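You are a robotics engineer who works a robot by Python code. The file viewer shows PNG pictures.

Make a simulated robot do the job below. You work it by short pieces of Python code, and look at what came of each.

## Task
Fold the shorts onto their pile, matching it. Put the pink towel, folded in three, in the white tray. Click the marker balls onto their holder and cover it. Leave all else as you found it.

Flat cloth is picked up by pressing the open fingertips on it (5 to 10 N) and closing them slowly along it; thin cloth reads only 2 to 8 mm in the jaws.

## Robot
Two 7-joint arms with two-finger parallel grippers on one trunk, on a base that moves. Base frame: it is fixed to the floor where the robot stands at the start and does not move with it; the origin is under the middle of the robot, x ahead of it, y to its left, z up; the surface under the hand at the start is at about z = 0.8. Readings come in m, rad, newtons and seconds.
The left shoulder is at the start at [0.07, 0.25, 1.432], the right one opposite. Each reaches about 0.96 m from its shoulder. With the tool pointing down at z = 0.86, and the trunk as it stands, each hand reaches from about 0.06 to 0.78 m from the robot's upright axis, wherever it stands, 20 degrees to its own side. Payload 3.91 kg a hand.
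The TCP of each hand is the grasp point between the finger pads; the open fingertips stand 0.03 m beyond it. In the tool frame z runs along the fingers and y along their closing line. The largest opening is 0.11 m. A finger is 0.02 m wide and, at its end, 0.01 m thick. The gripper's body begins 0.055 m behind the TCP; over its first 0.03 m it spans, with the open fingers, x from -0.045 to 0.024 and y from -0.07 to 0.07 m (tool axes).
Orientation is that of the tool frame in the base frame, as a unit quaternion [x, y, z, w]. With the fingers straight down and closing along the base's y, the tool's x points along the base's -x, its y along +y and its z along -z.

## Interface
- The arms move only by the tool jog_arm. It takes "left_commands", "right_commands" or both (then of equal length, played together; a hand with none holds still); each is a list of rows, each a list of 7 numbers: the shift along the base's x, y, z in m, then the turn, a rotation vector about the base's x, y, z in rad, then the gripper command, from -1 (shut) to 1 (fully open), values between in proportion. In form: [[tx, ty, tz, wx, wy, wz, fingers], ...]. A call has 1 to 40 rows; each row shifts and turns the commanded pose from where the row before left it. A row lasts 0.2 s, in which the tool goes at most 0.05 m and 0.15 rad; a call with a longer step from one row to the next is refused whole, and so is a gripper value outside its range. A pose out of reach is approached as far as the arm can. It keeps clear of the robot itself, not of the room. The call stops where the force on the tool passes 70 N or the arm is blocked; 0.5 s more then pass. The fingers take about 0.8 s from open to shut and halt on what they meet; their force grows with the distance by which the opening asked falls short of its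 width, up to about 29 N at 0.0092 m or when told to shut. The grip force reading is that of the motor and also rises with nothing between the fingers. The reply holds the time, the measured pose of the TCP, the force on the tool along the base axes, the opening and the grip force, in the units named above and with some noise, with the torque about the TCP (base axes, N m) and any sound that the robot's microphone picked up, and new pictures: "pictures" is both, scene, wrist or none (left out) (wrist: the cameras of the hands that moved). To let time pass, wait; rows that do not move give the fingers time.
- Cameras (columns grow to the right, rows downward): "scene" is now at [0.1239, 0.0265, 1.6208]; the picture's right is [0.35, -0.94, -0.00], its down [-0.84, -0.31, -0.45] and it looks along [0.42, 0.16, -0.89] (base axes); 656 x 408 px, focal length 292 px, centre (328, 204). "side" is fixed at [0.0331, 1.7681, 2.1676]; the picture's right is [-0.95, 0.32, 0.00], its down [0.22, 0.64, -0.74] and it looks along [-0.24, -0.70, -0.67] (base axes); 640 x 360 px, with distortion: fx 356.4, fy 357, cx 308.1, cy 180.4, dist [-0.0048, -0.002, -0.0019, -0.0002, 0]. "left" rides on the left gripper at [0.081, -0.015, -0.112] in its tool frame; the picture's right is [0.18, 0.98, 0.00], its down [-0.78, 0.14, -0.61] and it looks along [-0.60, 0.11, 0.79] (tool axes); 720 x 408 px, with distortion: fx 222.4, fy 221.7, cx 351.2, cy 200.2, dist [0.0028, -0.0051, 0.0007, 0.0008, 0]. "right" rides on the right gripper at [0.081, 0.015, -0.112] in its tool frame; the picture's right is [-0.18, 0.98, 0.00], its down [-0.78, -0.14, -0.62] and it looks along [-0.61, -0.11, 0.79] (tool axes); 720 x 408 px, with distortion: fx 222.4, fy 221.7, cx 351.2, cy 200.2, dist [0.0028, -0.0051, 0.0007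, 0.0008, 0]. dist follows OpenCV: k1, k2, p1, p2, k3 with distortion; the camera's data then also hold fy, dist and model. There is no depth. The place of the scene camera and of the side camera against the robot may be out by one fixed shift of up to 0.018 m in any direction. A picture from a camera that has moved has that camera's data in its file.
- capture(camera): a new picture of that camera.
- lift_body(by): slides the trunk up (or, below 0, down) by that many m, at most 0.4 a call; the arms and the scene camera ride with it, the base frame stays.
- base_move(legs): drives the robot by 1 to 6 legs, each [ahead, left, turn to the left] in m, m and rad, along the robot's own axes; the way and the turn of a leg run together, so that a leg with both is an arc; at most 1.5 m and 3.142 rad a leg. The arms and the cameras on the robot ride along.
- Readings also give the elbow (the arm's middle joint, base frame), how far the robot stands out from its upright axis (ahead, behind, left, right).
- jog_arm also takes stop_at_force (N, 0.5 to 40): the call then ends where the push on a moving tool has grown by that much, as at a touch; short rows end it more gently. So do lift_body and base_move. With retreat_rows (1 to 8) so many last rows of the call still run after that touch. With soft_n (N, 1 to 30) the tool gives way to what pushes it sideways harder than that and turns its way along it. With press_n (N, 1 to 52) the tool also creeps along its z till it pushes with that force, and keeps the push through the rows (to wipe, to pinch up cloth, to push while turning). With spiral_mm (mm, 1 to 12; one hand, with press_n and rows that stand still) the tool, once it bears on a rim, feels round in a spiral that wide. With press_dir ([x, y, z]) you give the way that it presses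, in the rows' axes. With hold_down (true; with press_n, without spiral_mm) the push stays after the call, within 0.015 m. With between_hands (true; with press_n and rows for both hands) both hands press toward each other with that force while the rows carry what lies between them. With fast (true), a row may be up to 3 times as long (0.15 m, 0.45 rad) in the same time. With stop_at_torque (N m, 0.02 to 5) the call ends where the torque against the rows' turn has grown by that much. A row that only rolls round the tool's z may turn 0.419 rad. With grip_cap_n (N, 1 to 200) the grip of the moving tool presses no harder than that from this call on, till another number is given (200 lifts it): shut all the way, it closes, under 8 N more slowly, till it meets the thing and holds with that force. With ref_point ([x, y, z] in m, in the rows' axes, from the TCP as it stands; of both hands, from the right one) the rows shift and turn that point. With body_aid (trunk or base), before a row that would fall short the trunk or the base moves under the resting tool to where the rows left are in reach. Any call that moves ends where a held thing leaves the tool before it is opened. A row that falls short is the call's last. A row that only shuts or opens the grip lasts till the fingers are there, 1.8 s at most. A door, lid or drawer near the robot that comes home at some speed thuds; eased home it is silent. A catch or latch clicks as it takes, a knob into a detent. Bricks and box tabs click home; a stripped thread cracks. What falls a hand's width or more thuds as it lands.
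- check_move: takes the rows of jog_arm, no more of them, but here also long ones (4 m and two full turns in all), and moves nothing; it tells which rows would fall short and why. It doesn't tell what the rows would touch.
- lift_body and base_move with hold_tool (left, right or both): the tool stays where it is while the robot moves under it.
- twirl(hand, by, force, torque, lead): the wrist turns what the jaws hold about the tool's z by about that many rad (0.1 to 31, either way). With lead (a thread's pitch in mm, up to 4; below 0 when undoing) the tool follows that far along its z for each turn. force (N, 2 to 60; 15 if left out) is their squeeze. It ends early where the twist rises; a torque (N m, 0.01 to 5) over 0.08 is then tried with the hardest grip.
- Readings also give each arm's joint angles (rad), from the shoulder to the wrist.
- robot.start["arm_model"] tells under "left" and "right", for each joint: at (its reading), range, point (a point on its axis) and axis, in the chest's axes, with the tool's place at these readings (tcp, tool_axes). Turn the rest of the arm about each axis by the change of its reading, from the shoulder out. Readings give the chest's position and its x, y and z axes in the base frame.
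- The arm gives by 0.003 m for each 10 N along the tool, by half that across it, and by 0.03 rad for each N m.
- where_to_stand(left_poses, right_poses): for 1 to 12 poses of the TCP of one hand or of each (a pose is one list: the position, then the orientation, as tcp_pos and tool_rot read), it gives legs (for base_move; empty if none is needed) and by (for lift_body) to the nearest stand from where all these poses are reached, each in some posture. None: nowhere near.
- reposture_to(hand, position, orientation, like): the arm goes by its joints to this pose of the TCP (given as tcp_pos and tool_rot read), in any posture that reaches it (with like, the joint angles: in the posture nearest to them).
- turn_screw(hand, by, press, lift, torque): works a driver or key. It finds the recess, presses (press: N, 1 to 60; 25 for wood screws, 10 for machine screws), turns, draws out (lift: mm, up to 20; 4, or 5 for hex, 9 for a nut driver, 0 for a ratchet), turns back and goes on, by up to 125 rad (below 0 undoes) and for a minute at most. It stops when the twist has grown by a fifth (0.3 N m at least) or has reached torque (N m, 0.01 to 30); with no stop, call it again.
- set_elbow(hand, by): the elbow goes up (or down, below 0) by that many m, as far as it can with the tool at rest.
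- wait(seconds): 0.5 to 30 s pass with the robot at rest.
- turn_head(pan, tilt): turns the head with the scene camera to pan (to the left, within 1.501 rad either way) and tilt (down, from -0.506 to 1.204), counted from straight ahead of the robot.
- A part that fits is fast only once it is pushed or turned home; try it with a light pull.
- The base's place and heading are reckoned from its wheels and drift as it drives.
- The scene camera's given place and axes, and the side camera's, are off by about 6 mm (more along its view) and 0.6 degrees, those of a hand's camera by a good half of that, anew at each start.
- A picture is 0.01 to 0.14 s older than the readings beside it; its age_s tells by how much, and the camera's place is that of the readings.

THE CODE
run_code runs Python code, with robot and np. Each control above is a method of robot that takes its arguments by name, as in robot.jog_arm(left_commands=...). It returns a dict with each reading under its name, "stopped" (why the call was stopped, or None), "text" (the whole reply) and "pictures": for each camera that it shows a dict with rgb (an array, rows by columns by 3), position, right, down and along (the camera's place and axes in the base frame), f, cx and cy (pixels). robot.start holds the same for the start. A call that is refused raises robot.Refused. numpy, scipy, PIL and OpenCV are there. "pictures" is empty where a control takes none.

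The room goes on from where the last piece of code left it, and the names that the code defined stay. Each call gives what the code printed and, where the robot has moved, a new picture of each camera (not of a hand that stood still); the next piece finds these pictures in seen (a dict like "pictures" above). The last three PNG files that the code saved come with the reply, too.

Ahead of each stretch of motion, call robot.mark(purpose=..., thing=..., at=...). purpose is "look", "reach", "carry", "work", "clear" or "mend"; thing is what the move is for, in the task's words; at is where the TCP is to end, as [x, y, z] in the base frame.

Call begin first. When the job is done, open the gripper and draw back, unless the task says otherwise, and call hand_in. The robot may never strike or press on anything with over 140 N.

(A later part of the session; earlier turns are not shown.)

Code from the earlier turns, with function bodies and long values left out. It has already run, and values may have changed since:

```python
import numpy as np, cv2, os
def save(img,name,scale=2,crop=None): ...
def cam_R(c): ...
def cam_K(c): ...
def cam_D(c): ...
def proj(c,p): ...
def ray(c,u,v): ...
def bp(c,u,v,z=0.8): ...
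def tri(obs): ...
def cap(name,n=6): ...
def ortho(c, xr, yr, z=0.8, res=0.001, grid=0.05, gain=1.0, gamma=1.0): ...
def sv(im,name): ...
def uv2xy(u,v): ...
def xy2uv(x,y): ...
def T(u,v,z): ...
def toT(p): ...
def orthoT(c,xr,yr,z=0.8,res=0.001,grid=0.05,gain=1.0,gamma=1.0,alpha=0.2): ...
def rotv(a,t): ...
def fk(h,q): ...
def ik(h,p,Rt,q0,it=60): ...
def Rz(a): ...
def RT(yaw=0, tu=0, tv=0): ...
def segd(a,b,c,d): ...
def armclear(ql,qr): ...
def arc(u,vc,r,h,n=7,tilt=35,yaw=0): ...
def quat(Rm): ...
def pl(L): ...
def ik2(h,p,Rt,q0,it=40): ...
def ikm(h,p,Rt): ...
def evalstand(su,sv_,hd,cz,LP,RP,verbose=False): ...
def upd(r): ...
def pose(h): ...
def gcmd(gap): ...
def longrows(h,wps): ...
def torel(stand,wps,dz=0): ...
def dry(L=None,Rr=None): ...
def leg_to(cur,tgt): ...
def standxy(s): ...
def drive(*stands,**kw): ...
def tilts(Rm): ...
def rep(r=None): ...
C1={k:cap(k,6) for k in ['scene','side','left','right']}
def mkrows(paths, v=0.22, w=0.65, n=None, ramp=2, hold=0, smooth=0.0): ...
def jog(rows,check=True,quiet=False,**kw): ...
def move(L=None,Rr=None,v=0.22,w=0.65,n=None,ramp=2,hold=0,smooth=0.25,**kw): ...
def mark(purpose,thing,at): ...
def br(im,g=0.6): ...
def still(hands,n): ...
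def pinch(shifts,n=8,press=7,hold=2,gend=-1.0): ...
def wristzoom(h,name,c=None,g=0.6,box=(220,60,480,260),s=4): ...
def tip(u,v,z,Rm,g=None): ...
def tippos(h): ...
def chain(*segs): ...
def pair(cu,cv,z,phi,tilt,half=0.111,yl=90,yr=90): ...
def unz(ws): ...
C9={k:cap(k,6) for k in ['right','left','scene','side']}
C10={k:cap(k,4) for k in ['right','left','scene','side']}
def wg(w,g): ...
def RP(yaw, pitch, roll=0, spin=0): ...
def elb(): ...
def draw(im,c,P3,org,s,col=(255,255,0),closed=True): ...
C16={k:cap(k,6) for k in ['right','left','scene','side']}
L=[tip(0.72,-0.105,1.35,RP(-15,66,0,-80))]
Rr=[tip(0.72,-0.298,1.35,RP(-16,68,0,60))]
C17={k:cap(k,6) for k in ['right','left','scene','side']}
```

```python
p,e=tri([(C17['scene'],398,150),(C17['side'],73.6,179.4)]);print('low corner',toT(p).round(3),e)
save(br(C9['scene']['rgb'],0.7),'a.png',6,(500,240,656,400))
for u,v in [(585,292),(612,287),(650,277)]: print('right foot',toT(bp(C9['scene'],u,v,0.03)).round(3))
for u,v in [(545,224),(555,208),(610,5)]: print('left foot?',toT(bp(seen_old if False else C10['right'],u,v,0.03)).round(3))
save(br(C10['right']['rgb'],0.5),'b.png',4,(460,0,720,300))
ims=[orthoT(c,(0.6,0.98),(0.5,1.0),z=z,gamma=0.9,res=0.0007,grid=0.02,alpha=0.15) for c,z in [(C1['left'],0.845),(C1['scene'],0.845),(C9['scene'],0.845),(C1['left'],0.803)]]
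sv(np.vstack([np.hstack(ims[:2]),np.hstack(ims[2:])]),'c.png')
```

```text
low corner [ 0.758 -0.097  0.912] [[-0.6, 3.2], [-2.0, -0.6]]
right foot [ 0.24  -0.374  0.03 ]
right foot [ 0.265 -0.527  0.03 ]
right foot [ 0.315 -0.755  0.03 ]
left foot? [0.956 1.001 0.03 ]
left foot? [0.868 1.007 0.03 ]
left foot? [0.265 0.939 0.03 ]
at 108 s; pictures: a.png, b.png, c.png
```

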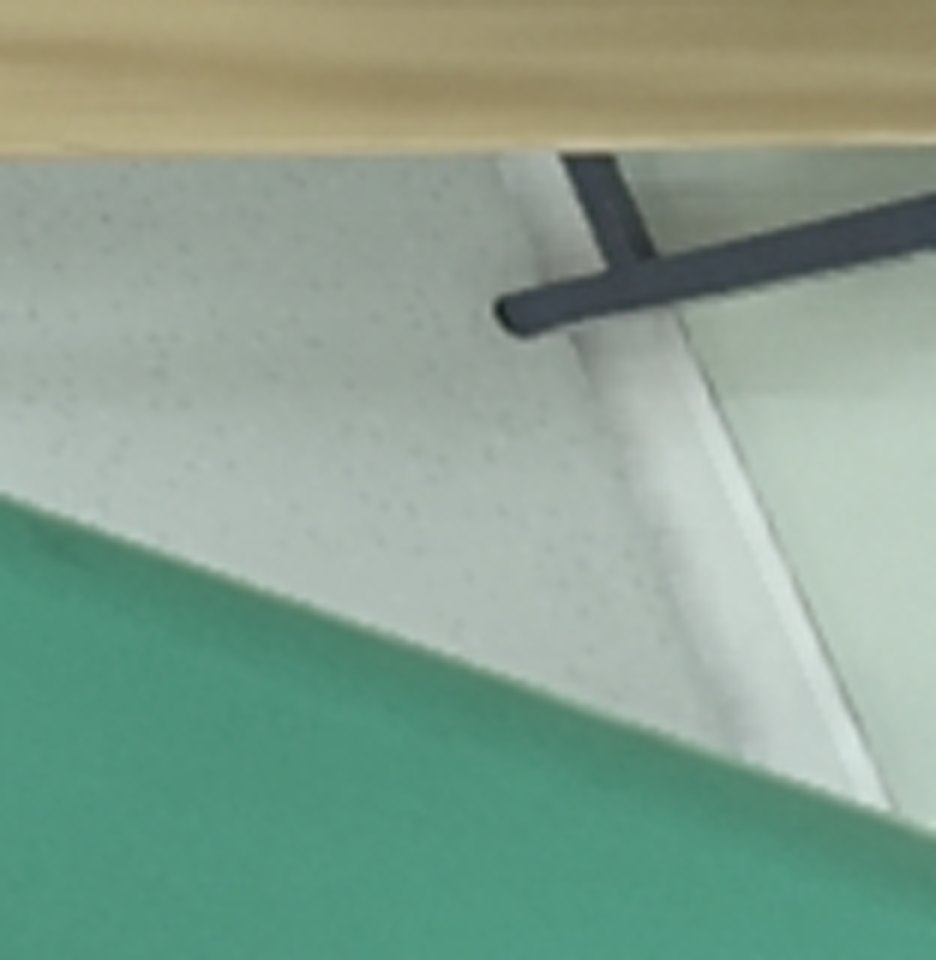

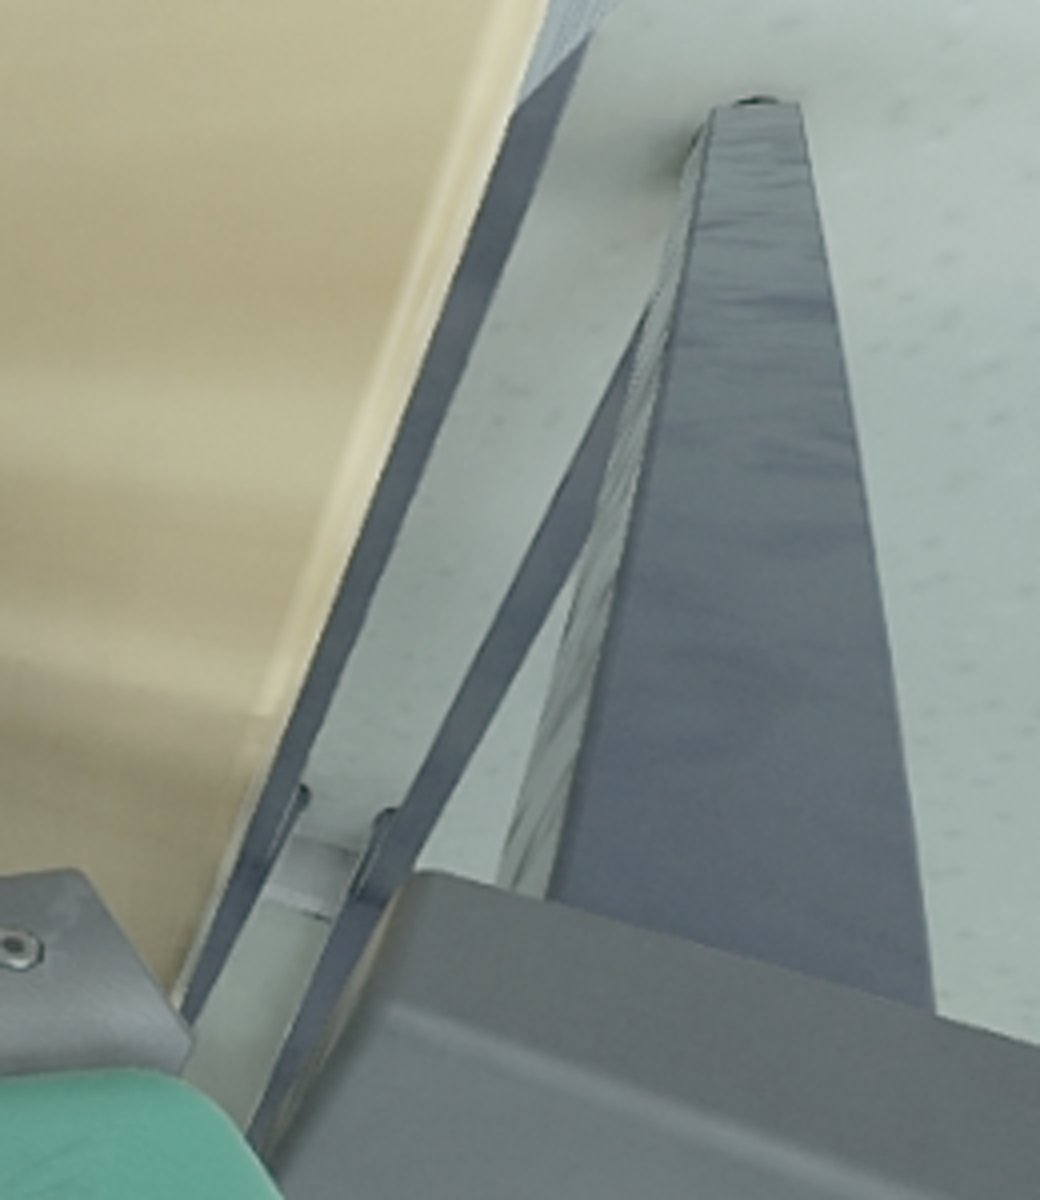

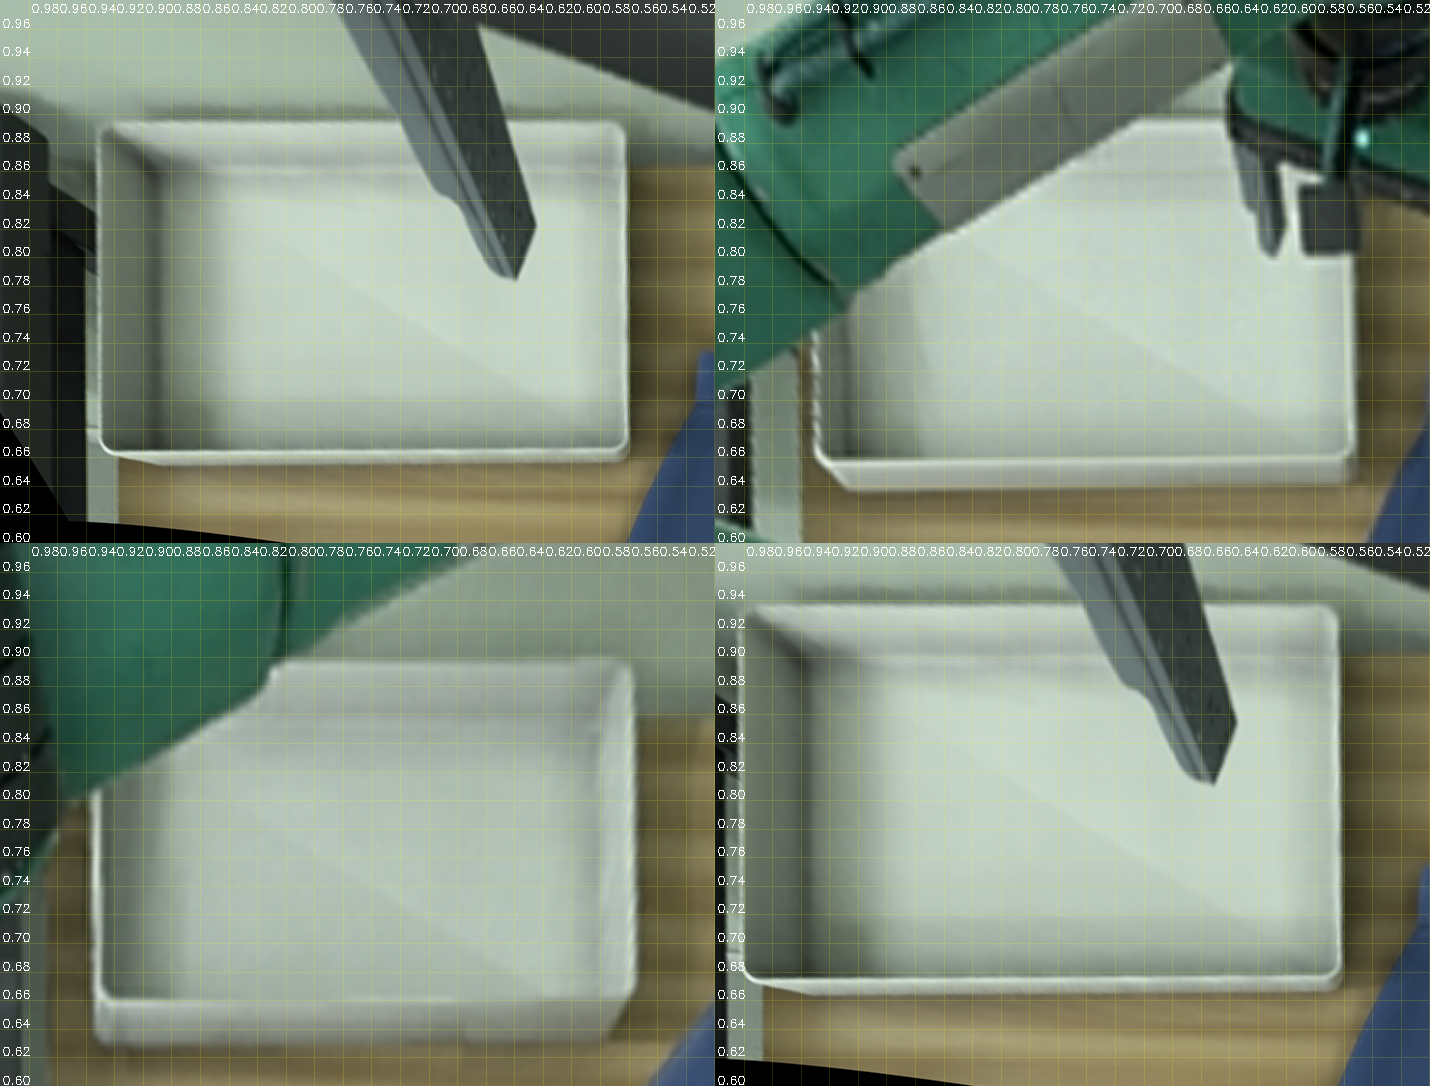

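```python
def tw(u,z,pitch,half=0.125,cv=0.752,g=None): return tip(u,cv+half,z,RP(0,pitch,0,-90),g),tip(u,cv-half,z,RP(0,pitch,0,90),g)
for s4 in [(0.13,0.58,8),(0.10,0.58,12),(0.15,0.58,5),(0.12,0.58,16)]:
    A=unz([tw(0.62,1.34,50),tw(0.58,1.26,42),tw(0.72,1.17,42),tw(0.83,1.04,45),tw(0.865,0.94,40),tw(0.80,0.89,40),tw(0.73,0.825,40),tw(0.66,0.92,20),tw(0.60,0.86,0),tw(0.60,0.803,0),tw(0.68,0.95,5),tw(0.83,0.825,5),tw(0.85,0.85,8)])
    print(s4,dry(torel(s4,A[0]),torel(s4,A[1]))[:700])
```

```text
(0.13, 0.58, 8) left hand would fall short: row 2 (row 2: joint 4 at its end (1 is at the shoulder); short by 0.029 m and 0.052 rad; another posture of the arm reaches the last pose; with body_aid the robot looks for a place from which the rows are in reach)
(0.1, 0.58, 12) left hand would fall short: row 12, 13 (row 12: the arm is stretched; short by 0.025 m and 0.0 rad; the last pose is in reach with the trunk moved by -0.05 m; with body_aid the robot looks for a place from which the rows are in reach)
(0.15, 0.58, 5) left hand would fall short: row 1, 2, 3 (row 1: joint 4 at its end (1 is at the shoulder); short by 0.044 m and 0.07 rad; another posture of the arm reaches the last pose; with body_aid the robot looks for a place from which the rows are in reach)
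(0.12, 0.58, 16) left hand would fall short: row 12, 13 (row 12: the arm is stretched; short by 0.023 m and 0.0 rad; the last pose is in reach with the trunk moved by -0.05 m; with body_aid the robot looks for a place from which the rows are in reach)
at 109 s; pictures: scene, side
```

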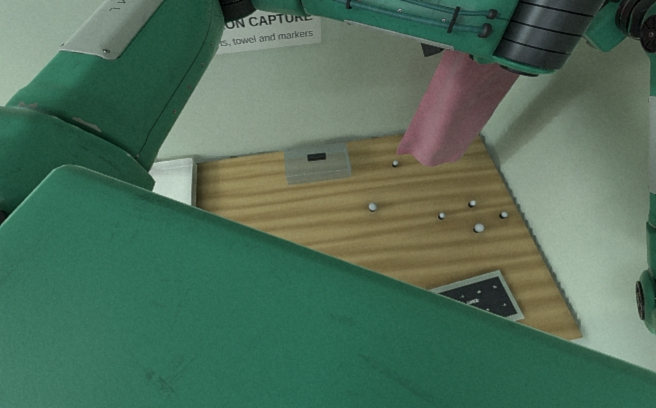

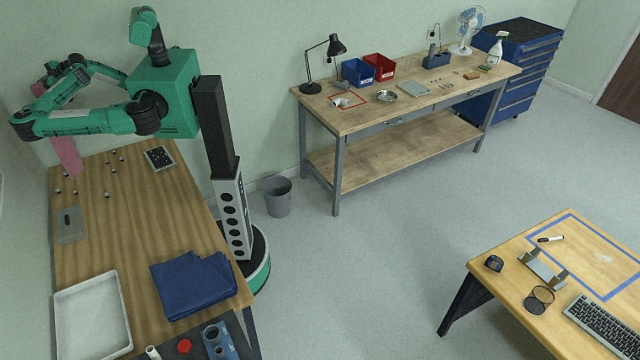

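```python
for s4 in [(0.13,0.58,8),(0.12,0.58,10),(0.13,0.58,12)]:
  for p0 in [35,25]:
    A=unz([tw(0.61,1.34,p0+8),tw(0.575,1.25,p0),tw(0.72,1.17,p0+5),tw(0.83,1.04,40),tw(0.865,0.94,40),tw(0.80,0.89,40),tw(0.73,0.825,40),tw(0.66,0.92,20),tw(0.60,0.86,0),tw(0.60,0.803,0),tw(0.68,0.95,5),tw(0.83,0.825,8),tw(0.85,0.85,12)])
    print(s4,p0,dry(torel(s4,A[0]),torel(s4,A[1]))[:400])
```

```text
(0.13, 0.58, 8) 35 every row is in reach
(0.13, 0.58, 8) 25 every row is in reach
(0.12, 0.58, 10) 35 every row is in reach
(0.12, 0.58, 10) 25 every row is in reach
(0.13, 0.58, 12) 35 every row is in reach
(0.13, 0.58, 12) 25 every row is in reach
at 109 s; pictures: scene, side
```

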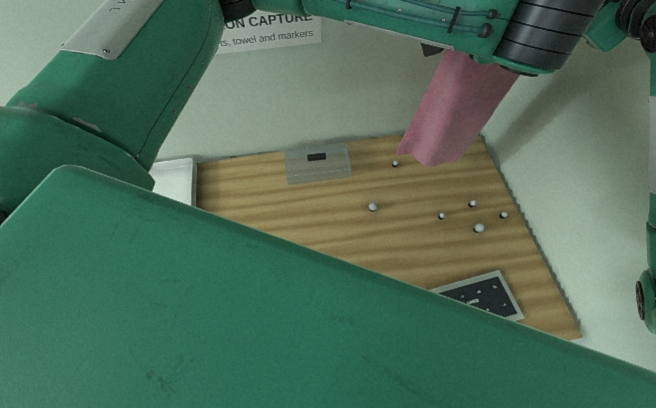

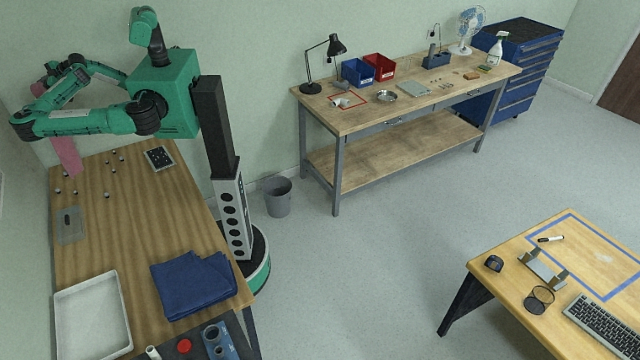

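```python
s4=(0.12,0.575,10)
A=unz([tw(0.635,1.35,55,half=0.117)])
L=torel(s4,A[0]);Rr=torel(s4,A[1])
mark('carry','pink towel',T(0.635,0.752,1.35))
r=move(L=L,Rr=Rr,v=0.15,ramp=3);elb()
r=drive(s4);elb()
C18={k:cap(k,6) for k in ['right','left','scene','side']}
save(br(C18['side']['rgb'],0.8),'b.png',4,(0,80,260,360))
```

```text
t 111.9 stopped None base [0.159 0.233] -30.1 chest z 1.4318
   left [0.7228 0.1429 1.3675] [-129.7  -32.3  -38.5] gap 0.0031 gf 22.1 F [-3.4 -5.1 -0.4]
   right [ 0.5741 -0.0345  1.3673] [ 50.1 -31.9 -38.9] gap 0.0026 gf 29.3 F [3.7 5.3 0. ]
   extra: ["left joints allow a turn about the tool's z of: [3.142, -4.363]", "right joints allow a turn about the tool's z of: [2.618, -3.84]"]
   elbows [0.696 0.602 1.448] [ 0.377 -0.296  1.475]
t 114.8 stopped None base [0.12  0.575] 8.3 chest z 1.4316
   left [0.6206 0.859  1.3668] [-91.6  -1.9 -55.1] gap 0.0031 gf 22.6 F [ 0.5 -5.2 -0.2]
   right [0.6127 0.6273 1.3679] [ 88.5  -1.5 -55.1] gap 0.0026 gf 29.2 F [-0.2  5.8  0.2]
   elbows [0.315 1.2   1.448] [0.622 0.298 1.475]
at 119 s; pictures: scene, right, left, side, b.png
```

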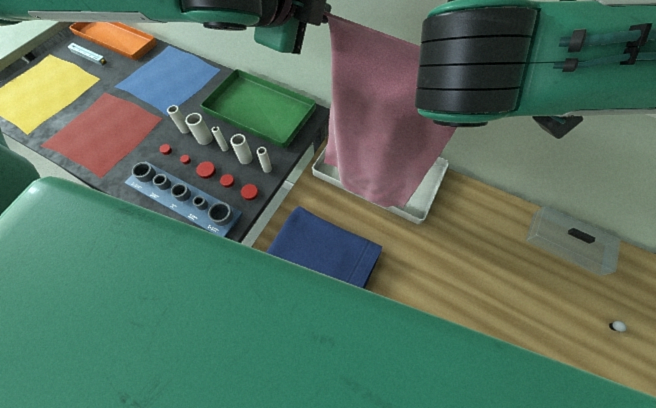

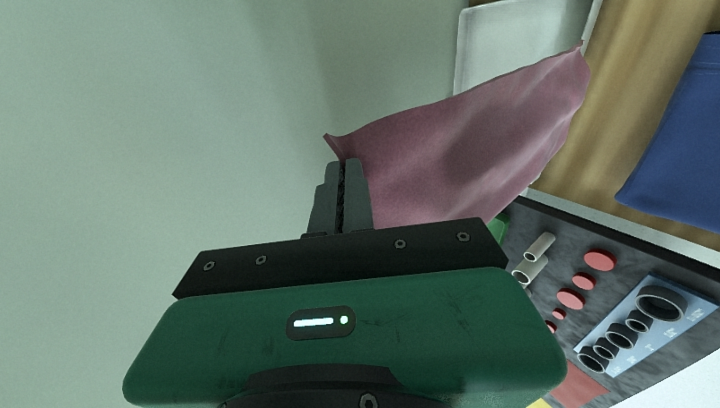

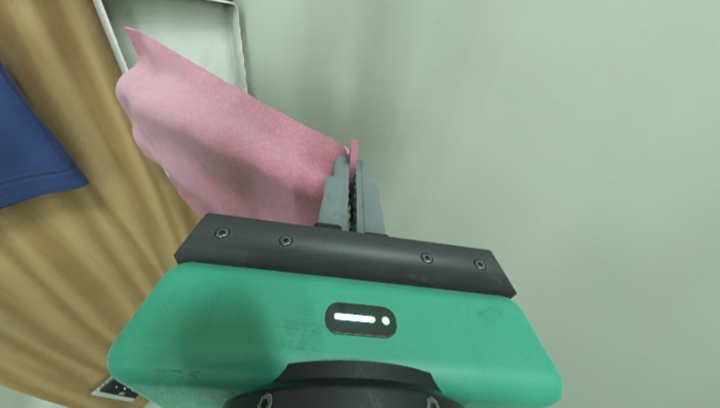

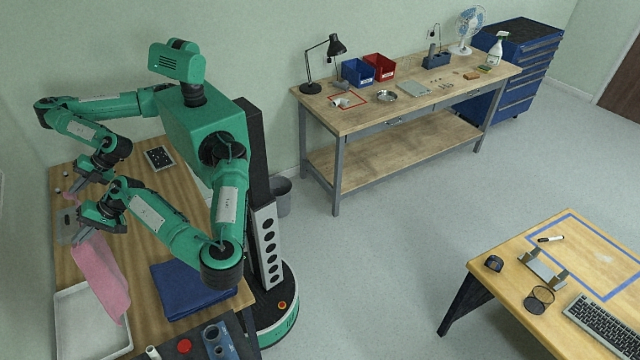

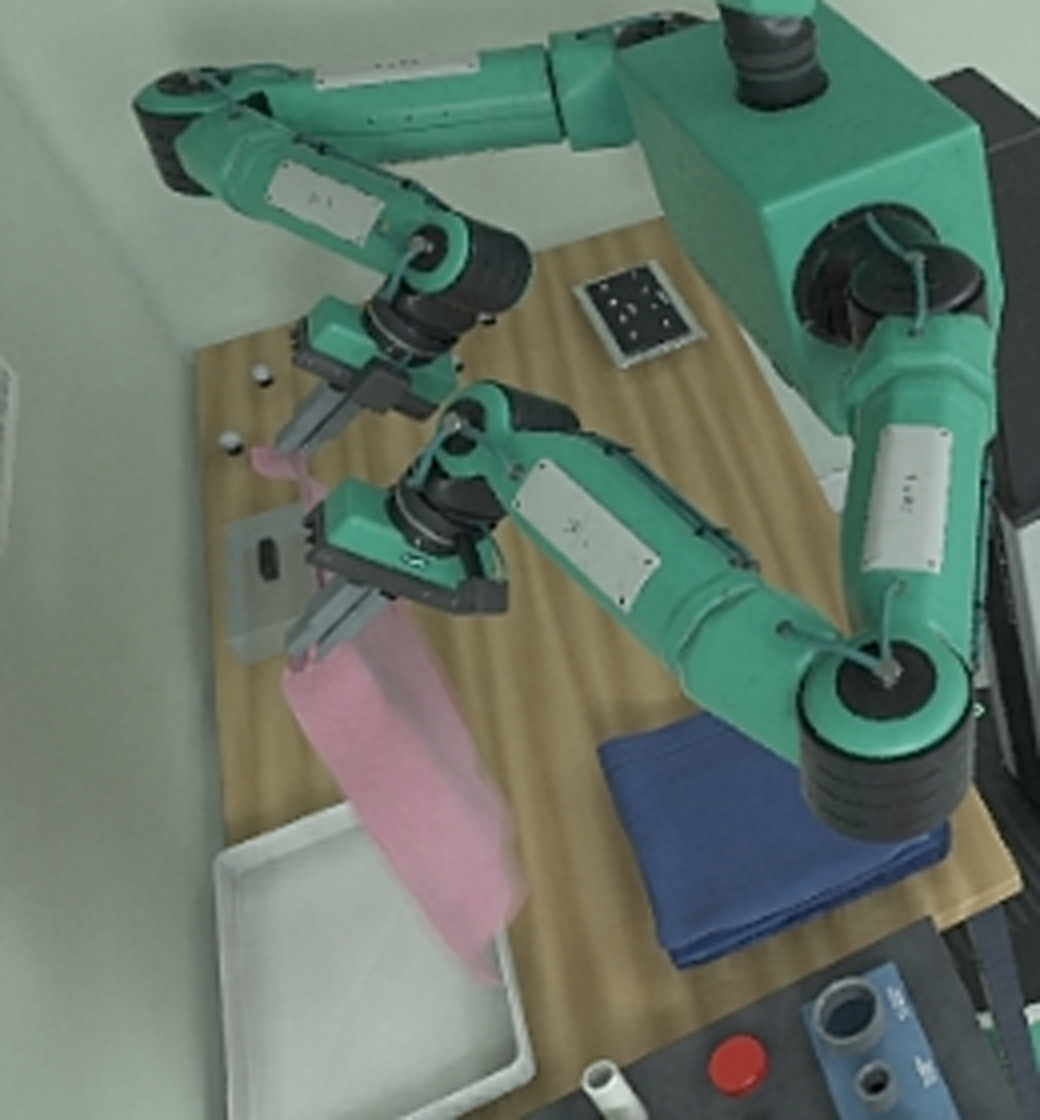

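```python
save(br(C18['scene']['rgb'],0.8),'a.png',5,(290,0,490,240))
a=cv2.resize(br(C18['left']['rgb'],0.8)[0:240,80:400],None,fx=3.5,fy=3.5,interpolation=cv2.INTER_CUBIC)
b=cv2.resize(br(C18['right']['rgb'],0.6)[0:240,310:630],None,fx=3.5,fy=3.5,interpolation=cv2.INTER_CUBIC)
sv(np.vstack([a,b]),'b.png')
sv(orthoT(C18['scene'],(0.45,0.98),(0.45,1.05),z=0.843,gamma=0.9,res=0.0006,grid=0.02,alpha=0.15),'c.png')
for nm,obs in [('LB',[(C18['scene'],325.5,163.5),(C18['left'],126,27)]),('RB',[(C18['scene'],405,207),(C18['right'],583,41)]),('Btip',[(C18['right'],324,135),(C18['side'],63.5,194)])]:
    p,e=tri(obs);print(nm,toT(p).round(3),e)
print(tippos('left'),tippos('right'))
```

```text
LB [0.684 0.872 0.879] [[0.3, -0.2], [-1.1, -0.6]]
RB [0.653 0.612 0.904] [[-1.7, -2.7], [6.0, -6.3]]
Btip [0.652 0.603 1.352] [[9.7, 2.3], [-2.0, -1.3]]
[0.64517555 0.85799851 1.34965206] [0.63734808 0.62653754 1.35077323]
at 119 s; pictures: a.png, b.png, c.png
```

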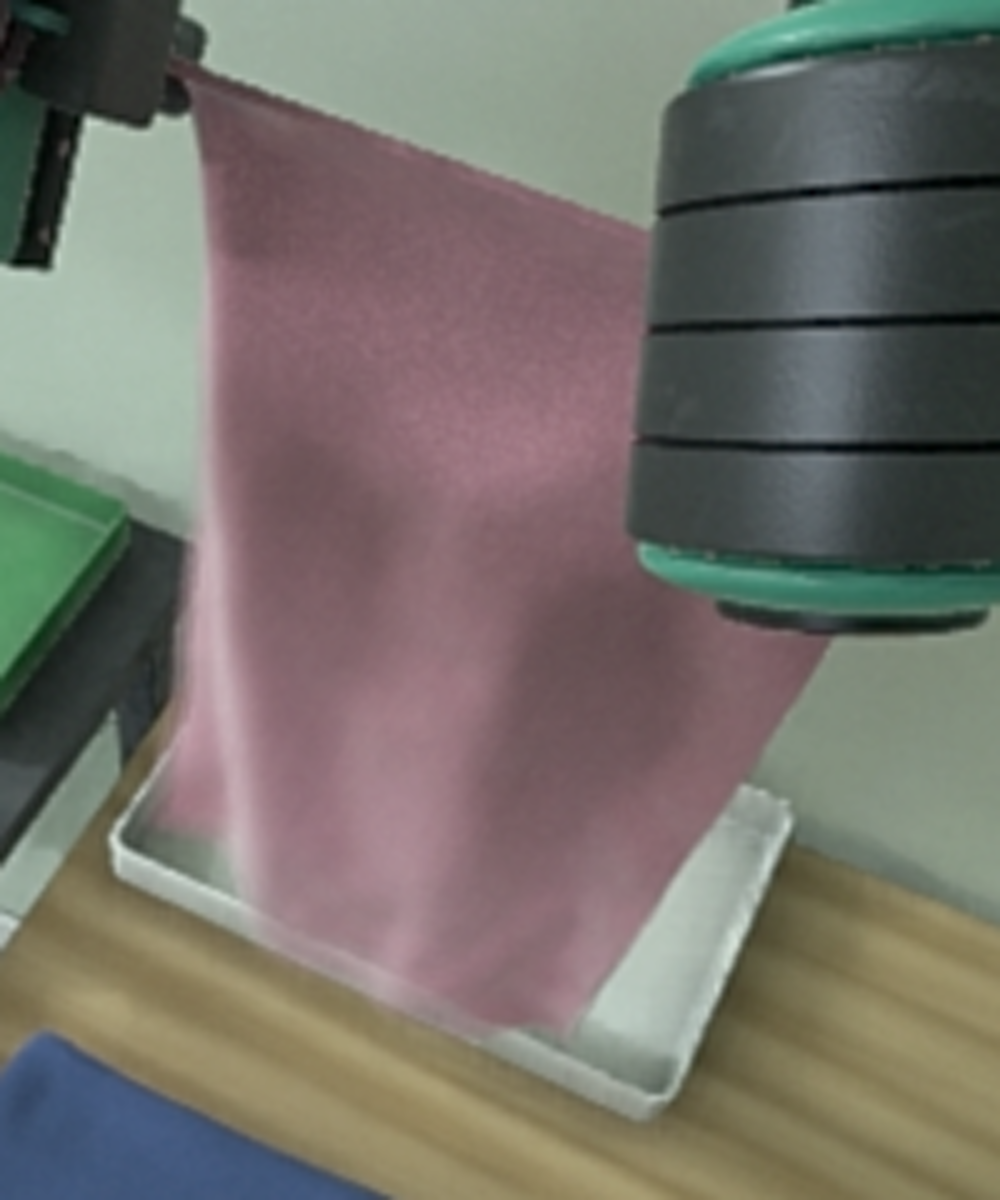

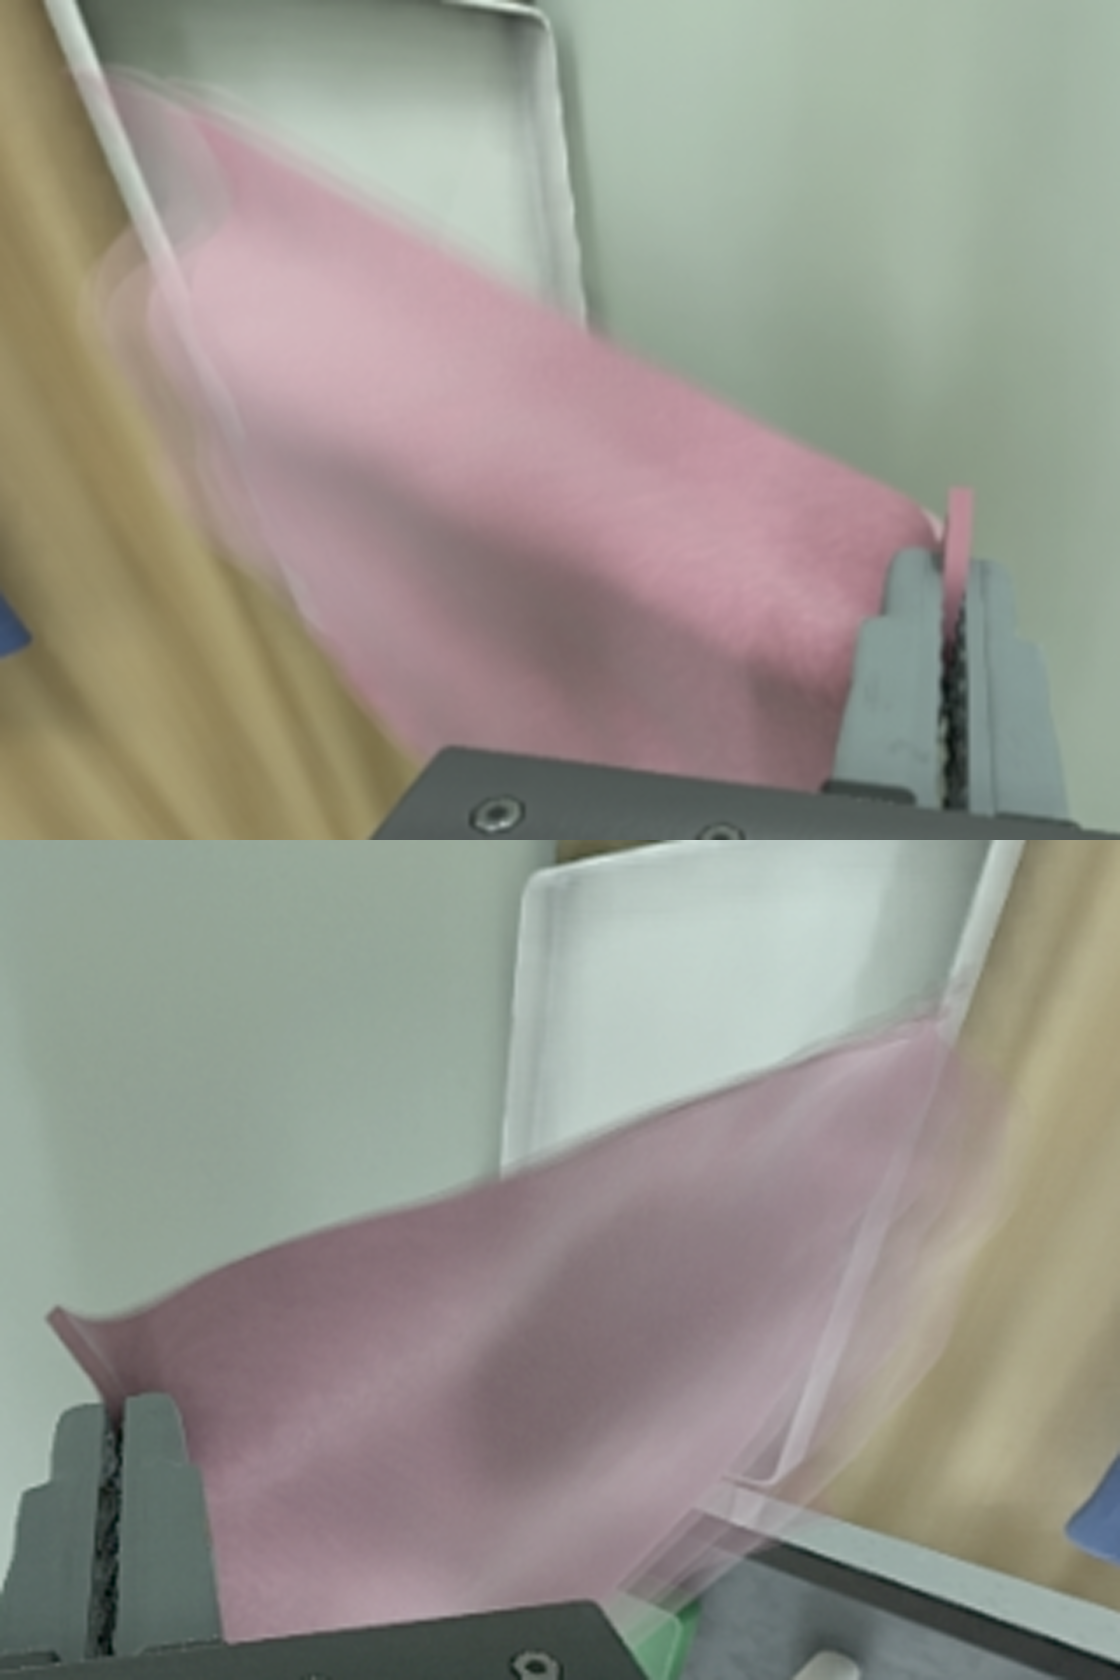

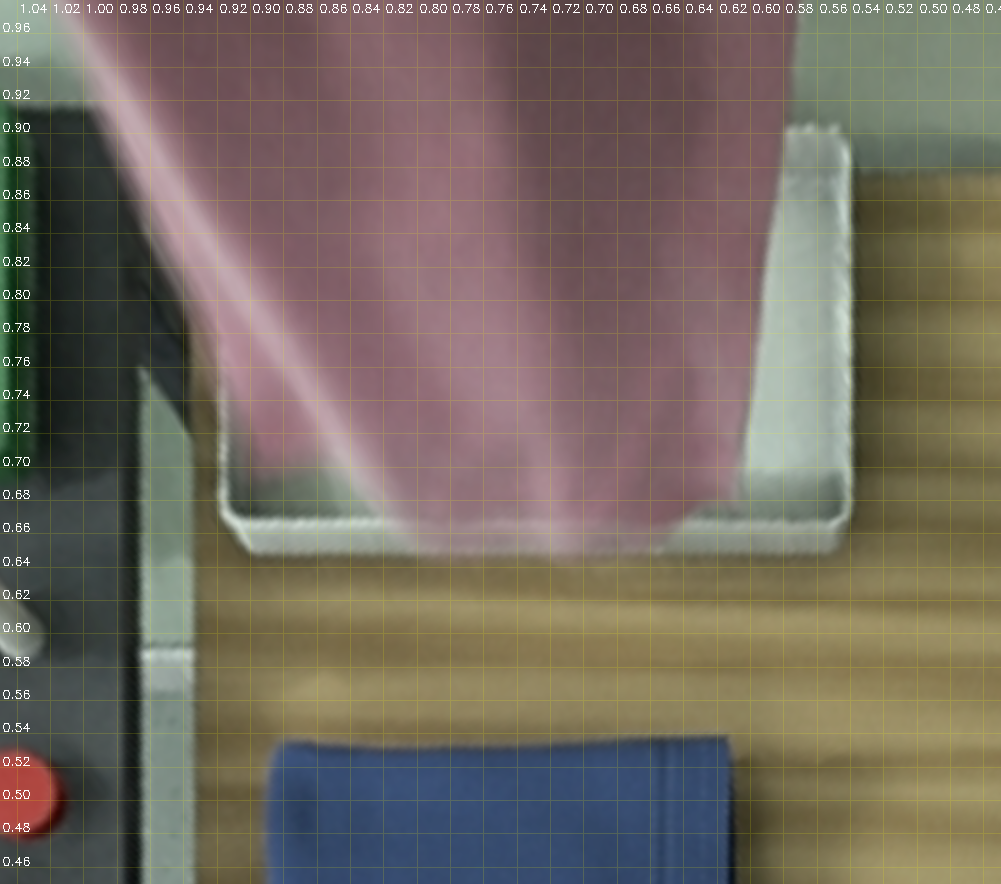

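```python
r=upd(robot.wait(seconds=4))
def pinkmask(im):
    im=im.astype(int);return (im[...,0]-im[...,1]>18)&(im[...,2]-im[...,1]>0)&(im[...,0]-im[...,2]<70)
tr=[]
for i in range(8):
    c=cap('left',1);m=pinkmask(c['rgb'])[:120,:300];ys,xs=np.nonzero(m);k=np.argmin(xs*0.6+ys);tr.append((xs[k],ys[k]))
print(tr)
C19={k:cap(k,1) for k in ['right','left','scene','side']}
a=orthoT(C19['left'],(0.5,0.96),(0.5,1.0),z=0.843,gamma=0.9,res=0.0007,grid=0.02,alpha=0.15)
b=orthoT(C19['right'],(0.5,0.96),(0.5,1.0),z=0.843,gamma=0.9,res=0.0007,grid=0.02,alpha=0.15)
sv(np.hstack([a,b]),'a.png')
save(br(C19['scene']['rgb'],0.8),'b.png',7,(300,110,460,230))
a=cv2.resize(br(C19['left']['rgb'],0.8)[0:140,80:240],None,fx=5,fy=5,interpolation=cv2.INTER_CUBIC)
b=cv2.resize(br(C19['right']['rgb'],0.6)[0:140,480:640],None,fx=5,fy=5,interpolation=cv2.INTER_CUBIC)
sv(np.hstack([a,b]),'c.png')
```

```text
[(np.int64(119), np.int64(24)), (np.int64(119), np.int64(24)), (np.int64(119), np.int64(24)), (np.int64(119), np.int64(24)), (np.int64(119), np.int64(24)), (np.int64(119), np.int64(24)), (np.int64(119), np.int64(24)), (np.int64(119), np.int64(24))]
at 126 s; pictures: scene, side, a.png, b.png, c.png
```

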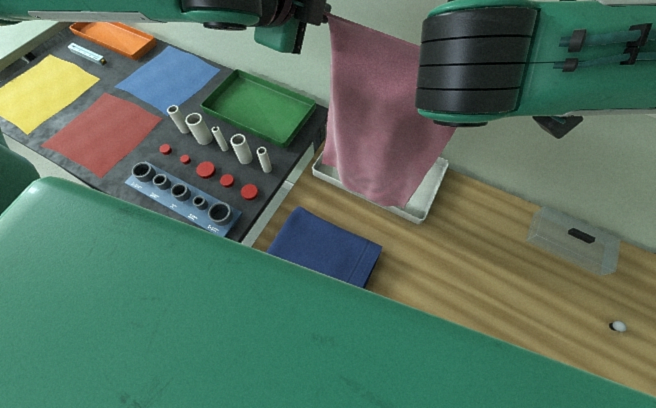

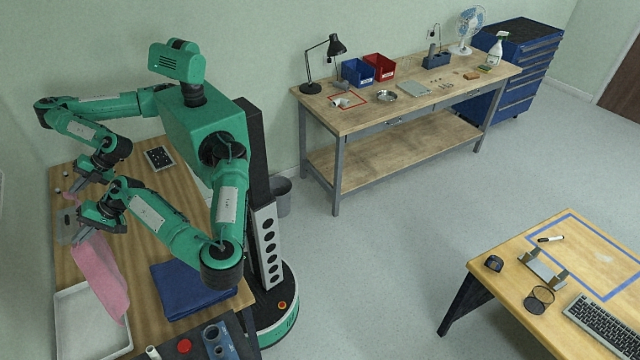

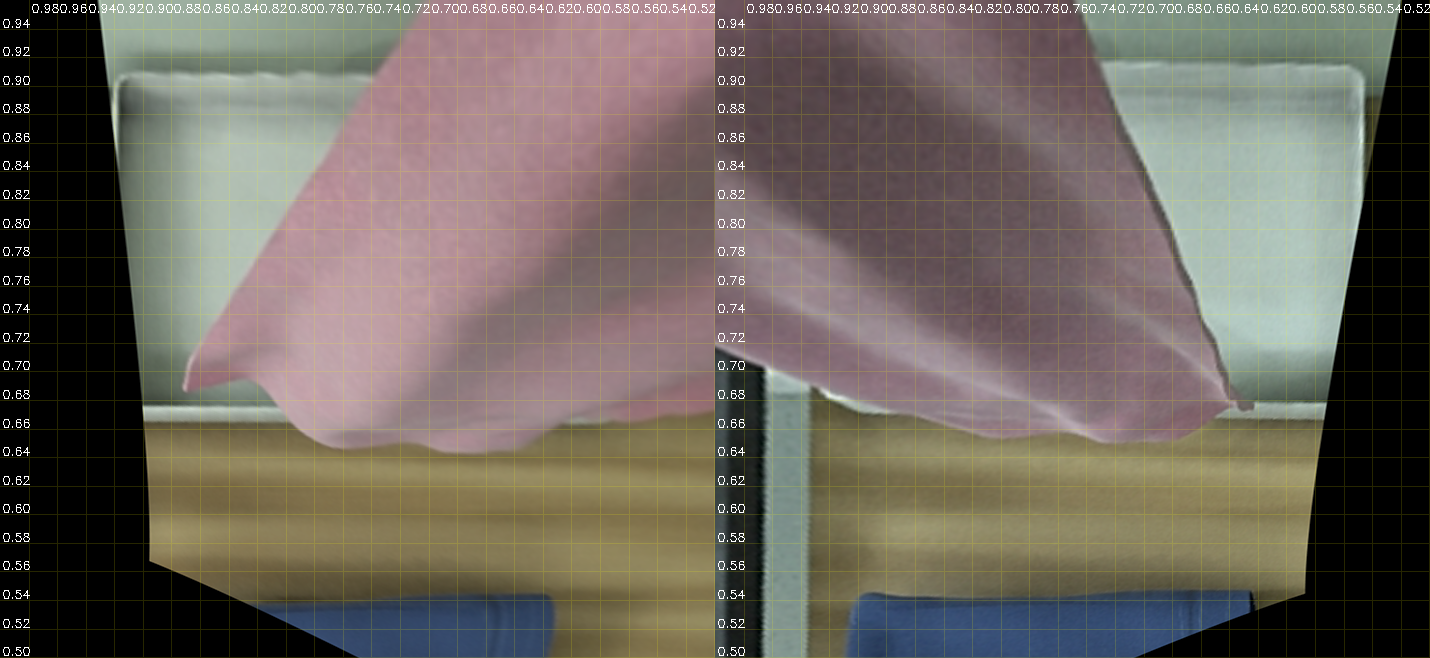

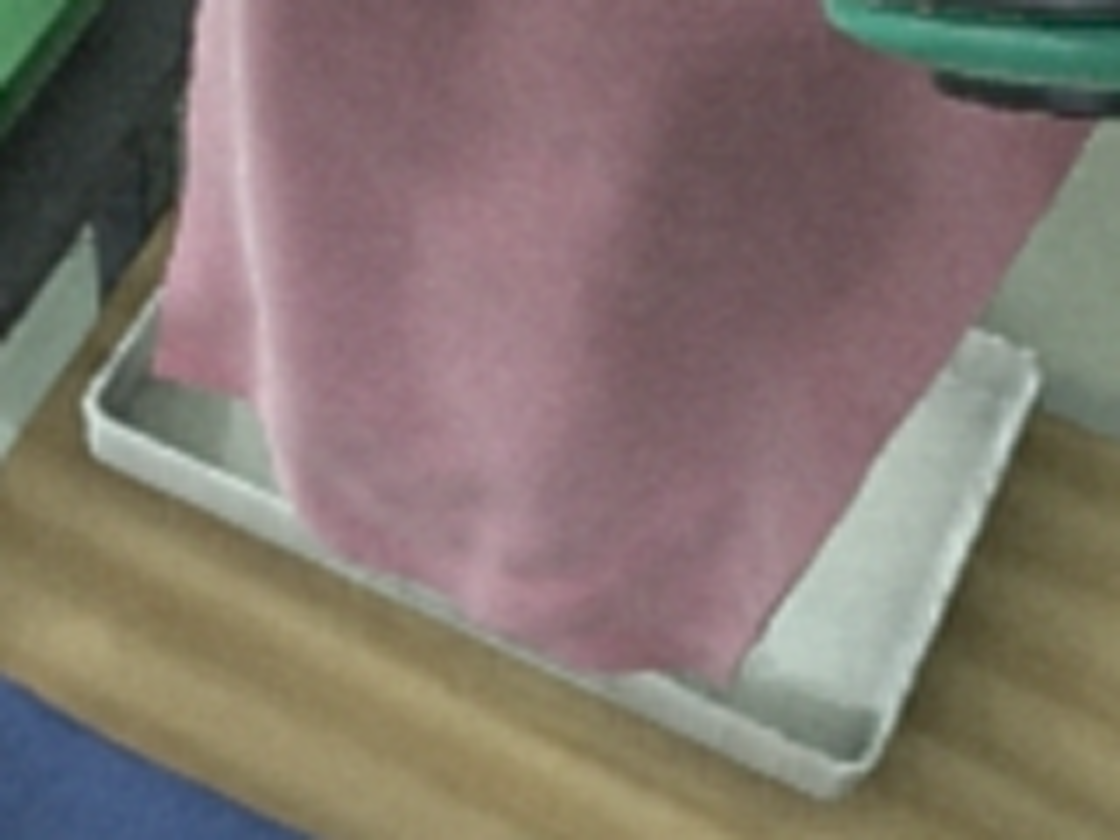

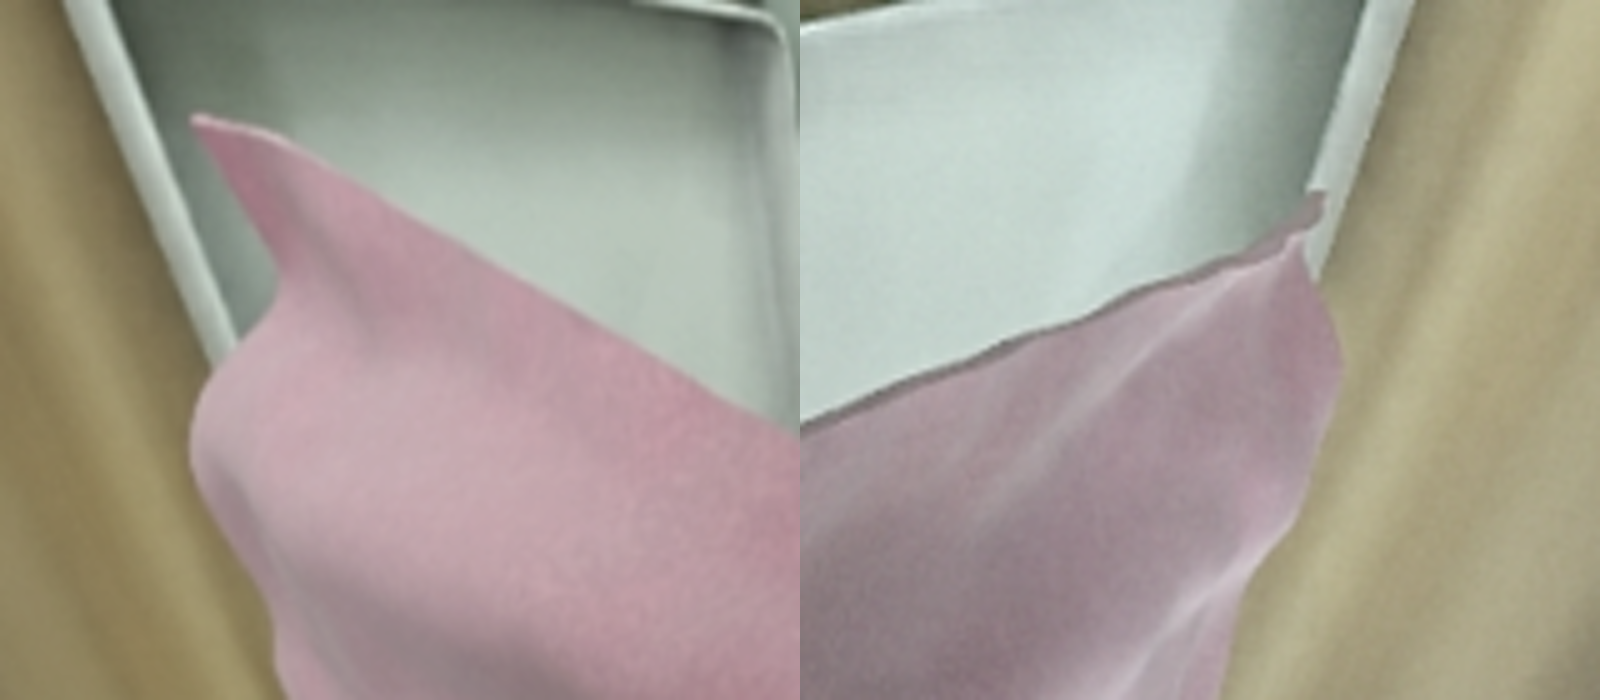

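```python
for nm,obs in [('LB',[(C19['scene'],321.7,163.2),(C19['left'],118.5,23.5)]),('RB',[(C19['scene'],404,207.3),(C19['right'],584,38)]),
               ('tray NR top',[(C19['scene'],421,219),(C19['side'],117,271.5)]),('pile FR',[(C19['scene'],382,246),(C19['left'],88,184),(C19['right'],703,33)])]:
    p,e=tri(obs);print(nm,toT(p).round(3),e)
p,e=tri([(C19['scene'],321.7,163.2),(C19['left'],118.5,23.5),(C19['side'],121.5,324)]);print(toT(p).round(3),e)
```

```text
LB [0.672 0.878 0.892] [[0.4, -0.3], [-1.5, -0.8]]
RB [0.658 0.612 0.888] [[-1.3, -2.0], [4.4, -4.8]]
tray NR top [0.66  0.551 0.838] [[-2.7, 2.5], [-2.7, -0.4]]
pile FR [0.542 0.619 0.849] [[-0.8, -2.3], [-0.3, -0.7], [7.7, -5.2]]
[0.659 0.874 0.915] [[-0.8, -1.0], [-5.4, 4.4], [-1.9, 1.5]]
at 126 s; pictures: none, as the robot has not moved
```

```python
def tw(u,z,pitch,half=0.113,cv=0.742,g=None): return tip(u,cv+half,z,RP(0,pitch,0,-90),g),tip(u,cv-half,z,RP(0,pitch,0,90),g)
A=unz([tw(0.585,1.305,36),tw(0.582,1.27,32),tw(0.615,1.24,31),tw(0.68,1.197,34),tw(0.78,1.16,40),tw(0.855,1.11,45),tw(0.868,1.01,42)])
mark('carry','pink towel',A[0][-1][0])
r=move(L=A[0],Rr=A[1],v=0.085,smooth=0.3,ramp=3);elb()
C20={k:cap(k,3) for k in ['right','left','scene','side']}
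save(br(C20['side']['rgb'],0.9),'a.png',7,(30,220,190,360))
sv(orthoT(C20['scene'],(0.5,0.96),(0.5,1.0),z=0.803,gamma=0.9,res=0.0005,grid=0.02,alpha=0.15),'b.png')
```

```text
t 133.3 stopped None base [0.12  0.575] 8.2 chest z 1.431
   left [0.8496 0.8544 1.0311] [-90.2   0.4 -42. ] gap 0.0031 gf 22.9 F [ 0.4 -1.9 -0.2]
   right [0.8483 0.6277 1.0311] [ 90.   -0.3 -41.9] gap 0.0026 gf 28.7 F [-0.1  2.3  0.1]
   extra: ["left joints allow a turn about the tool's z of: [3.316, -4.712]", "right joints allow a turn about the tool's z of: [4.014, -3.491]"]
   elbows [0.449 1.074 1.304] [0.616 0.313 1.345]
at 133 s; pictures: scene, right, left, side, a.png, b.png
```

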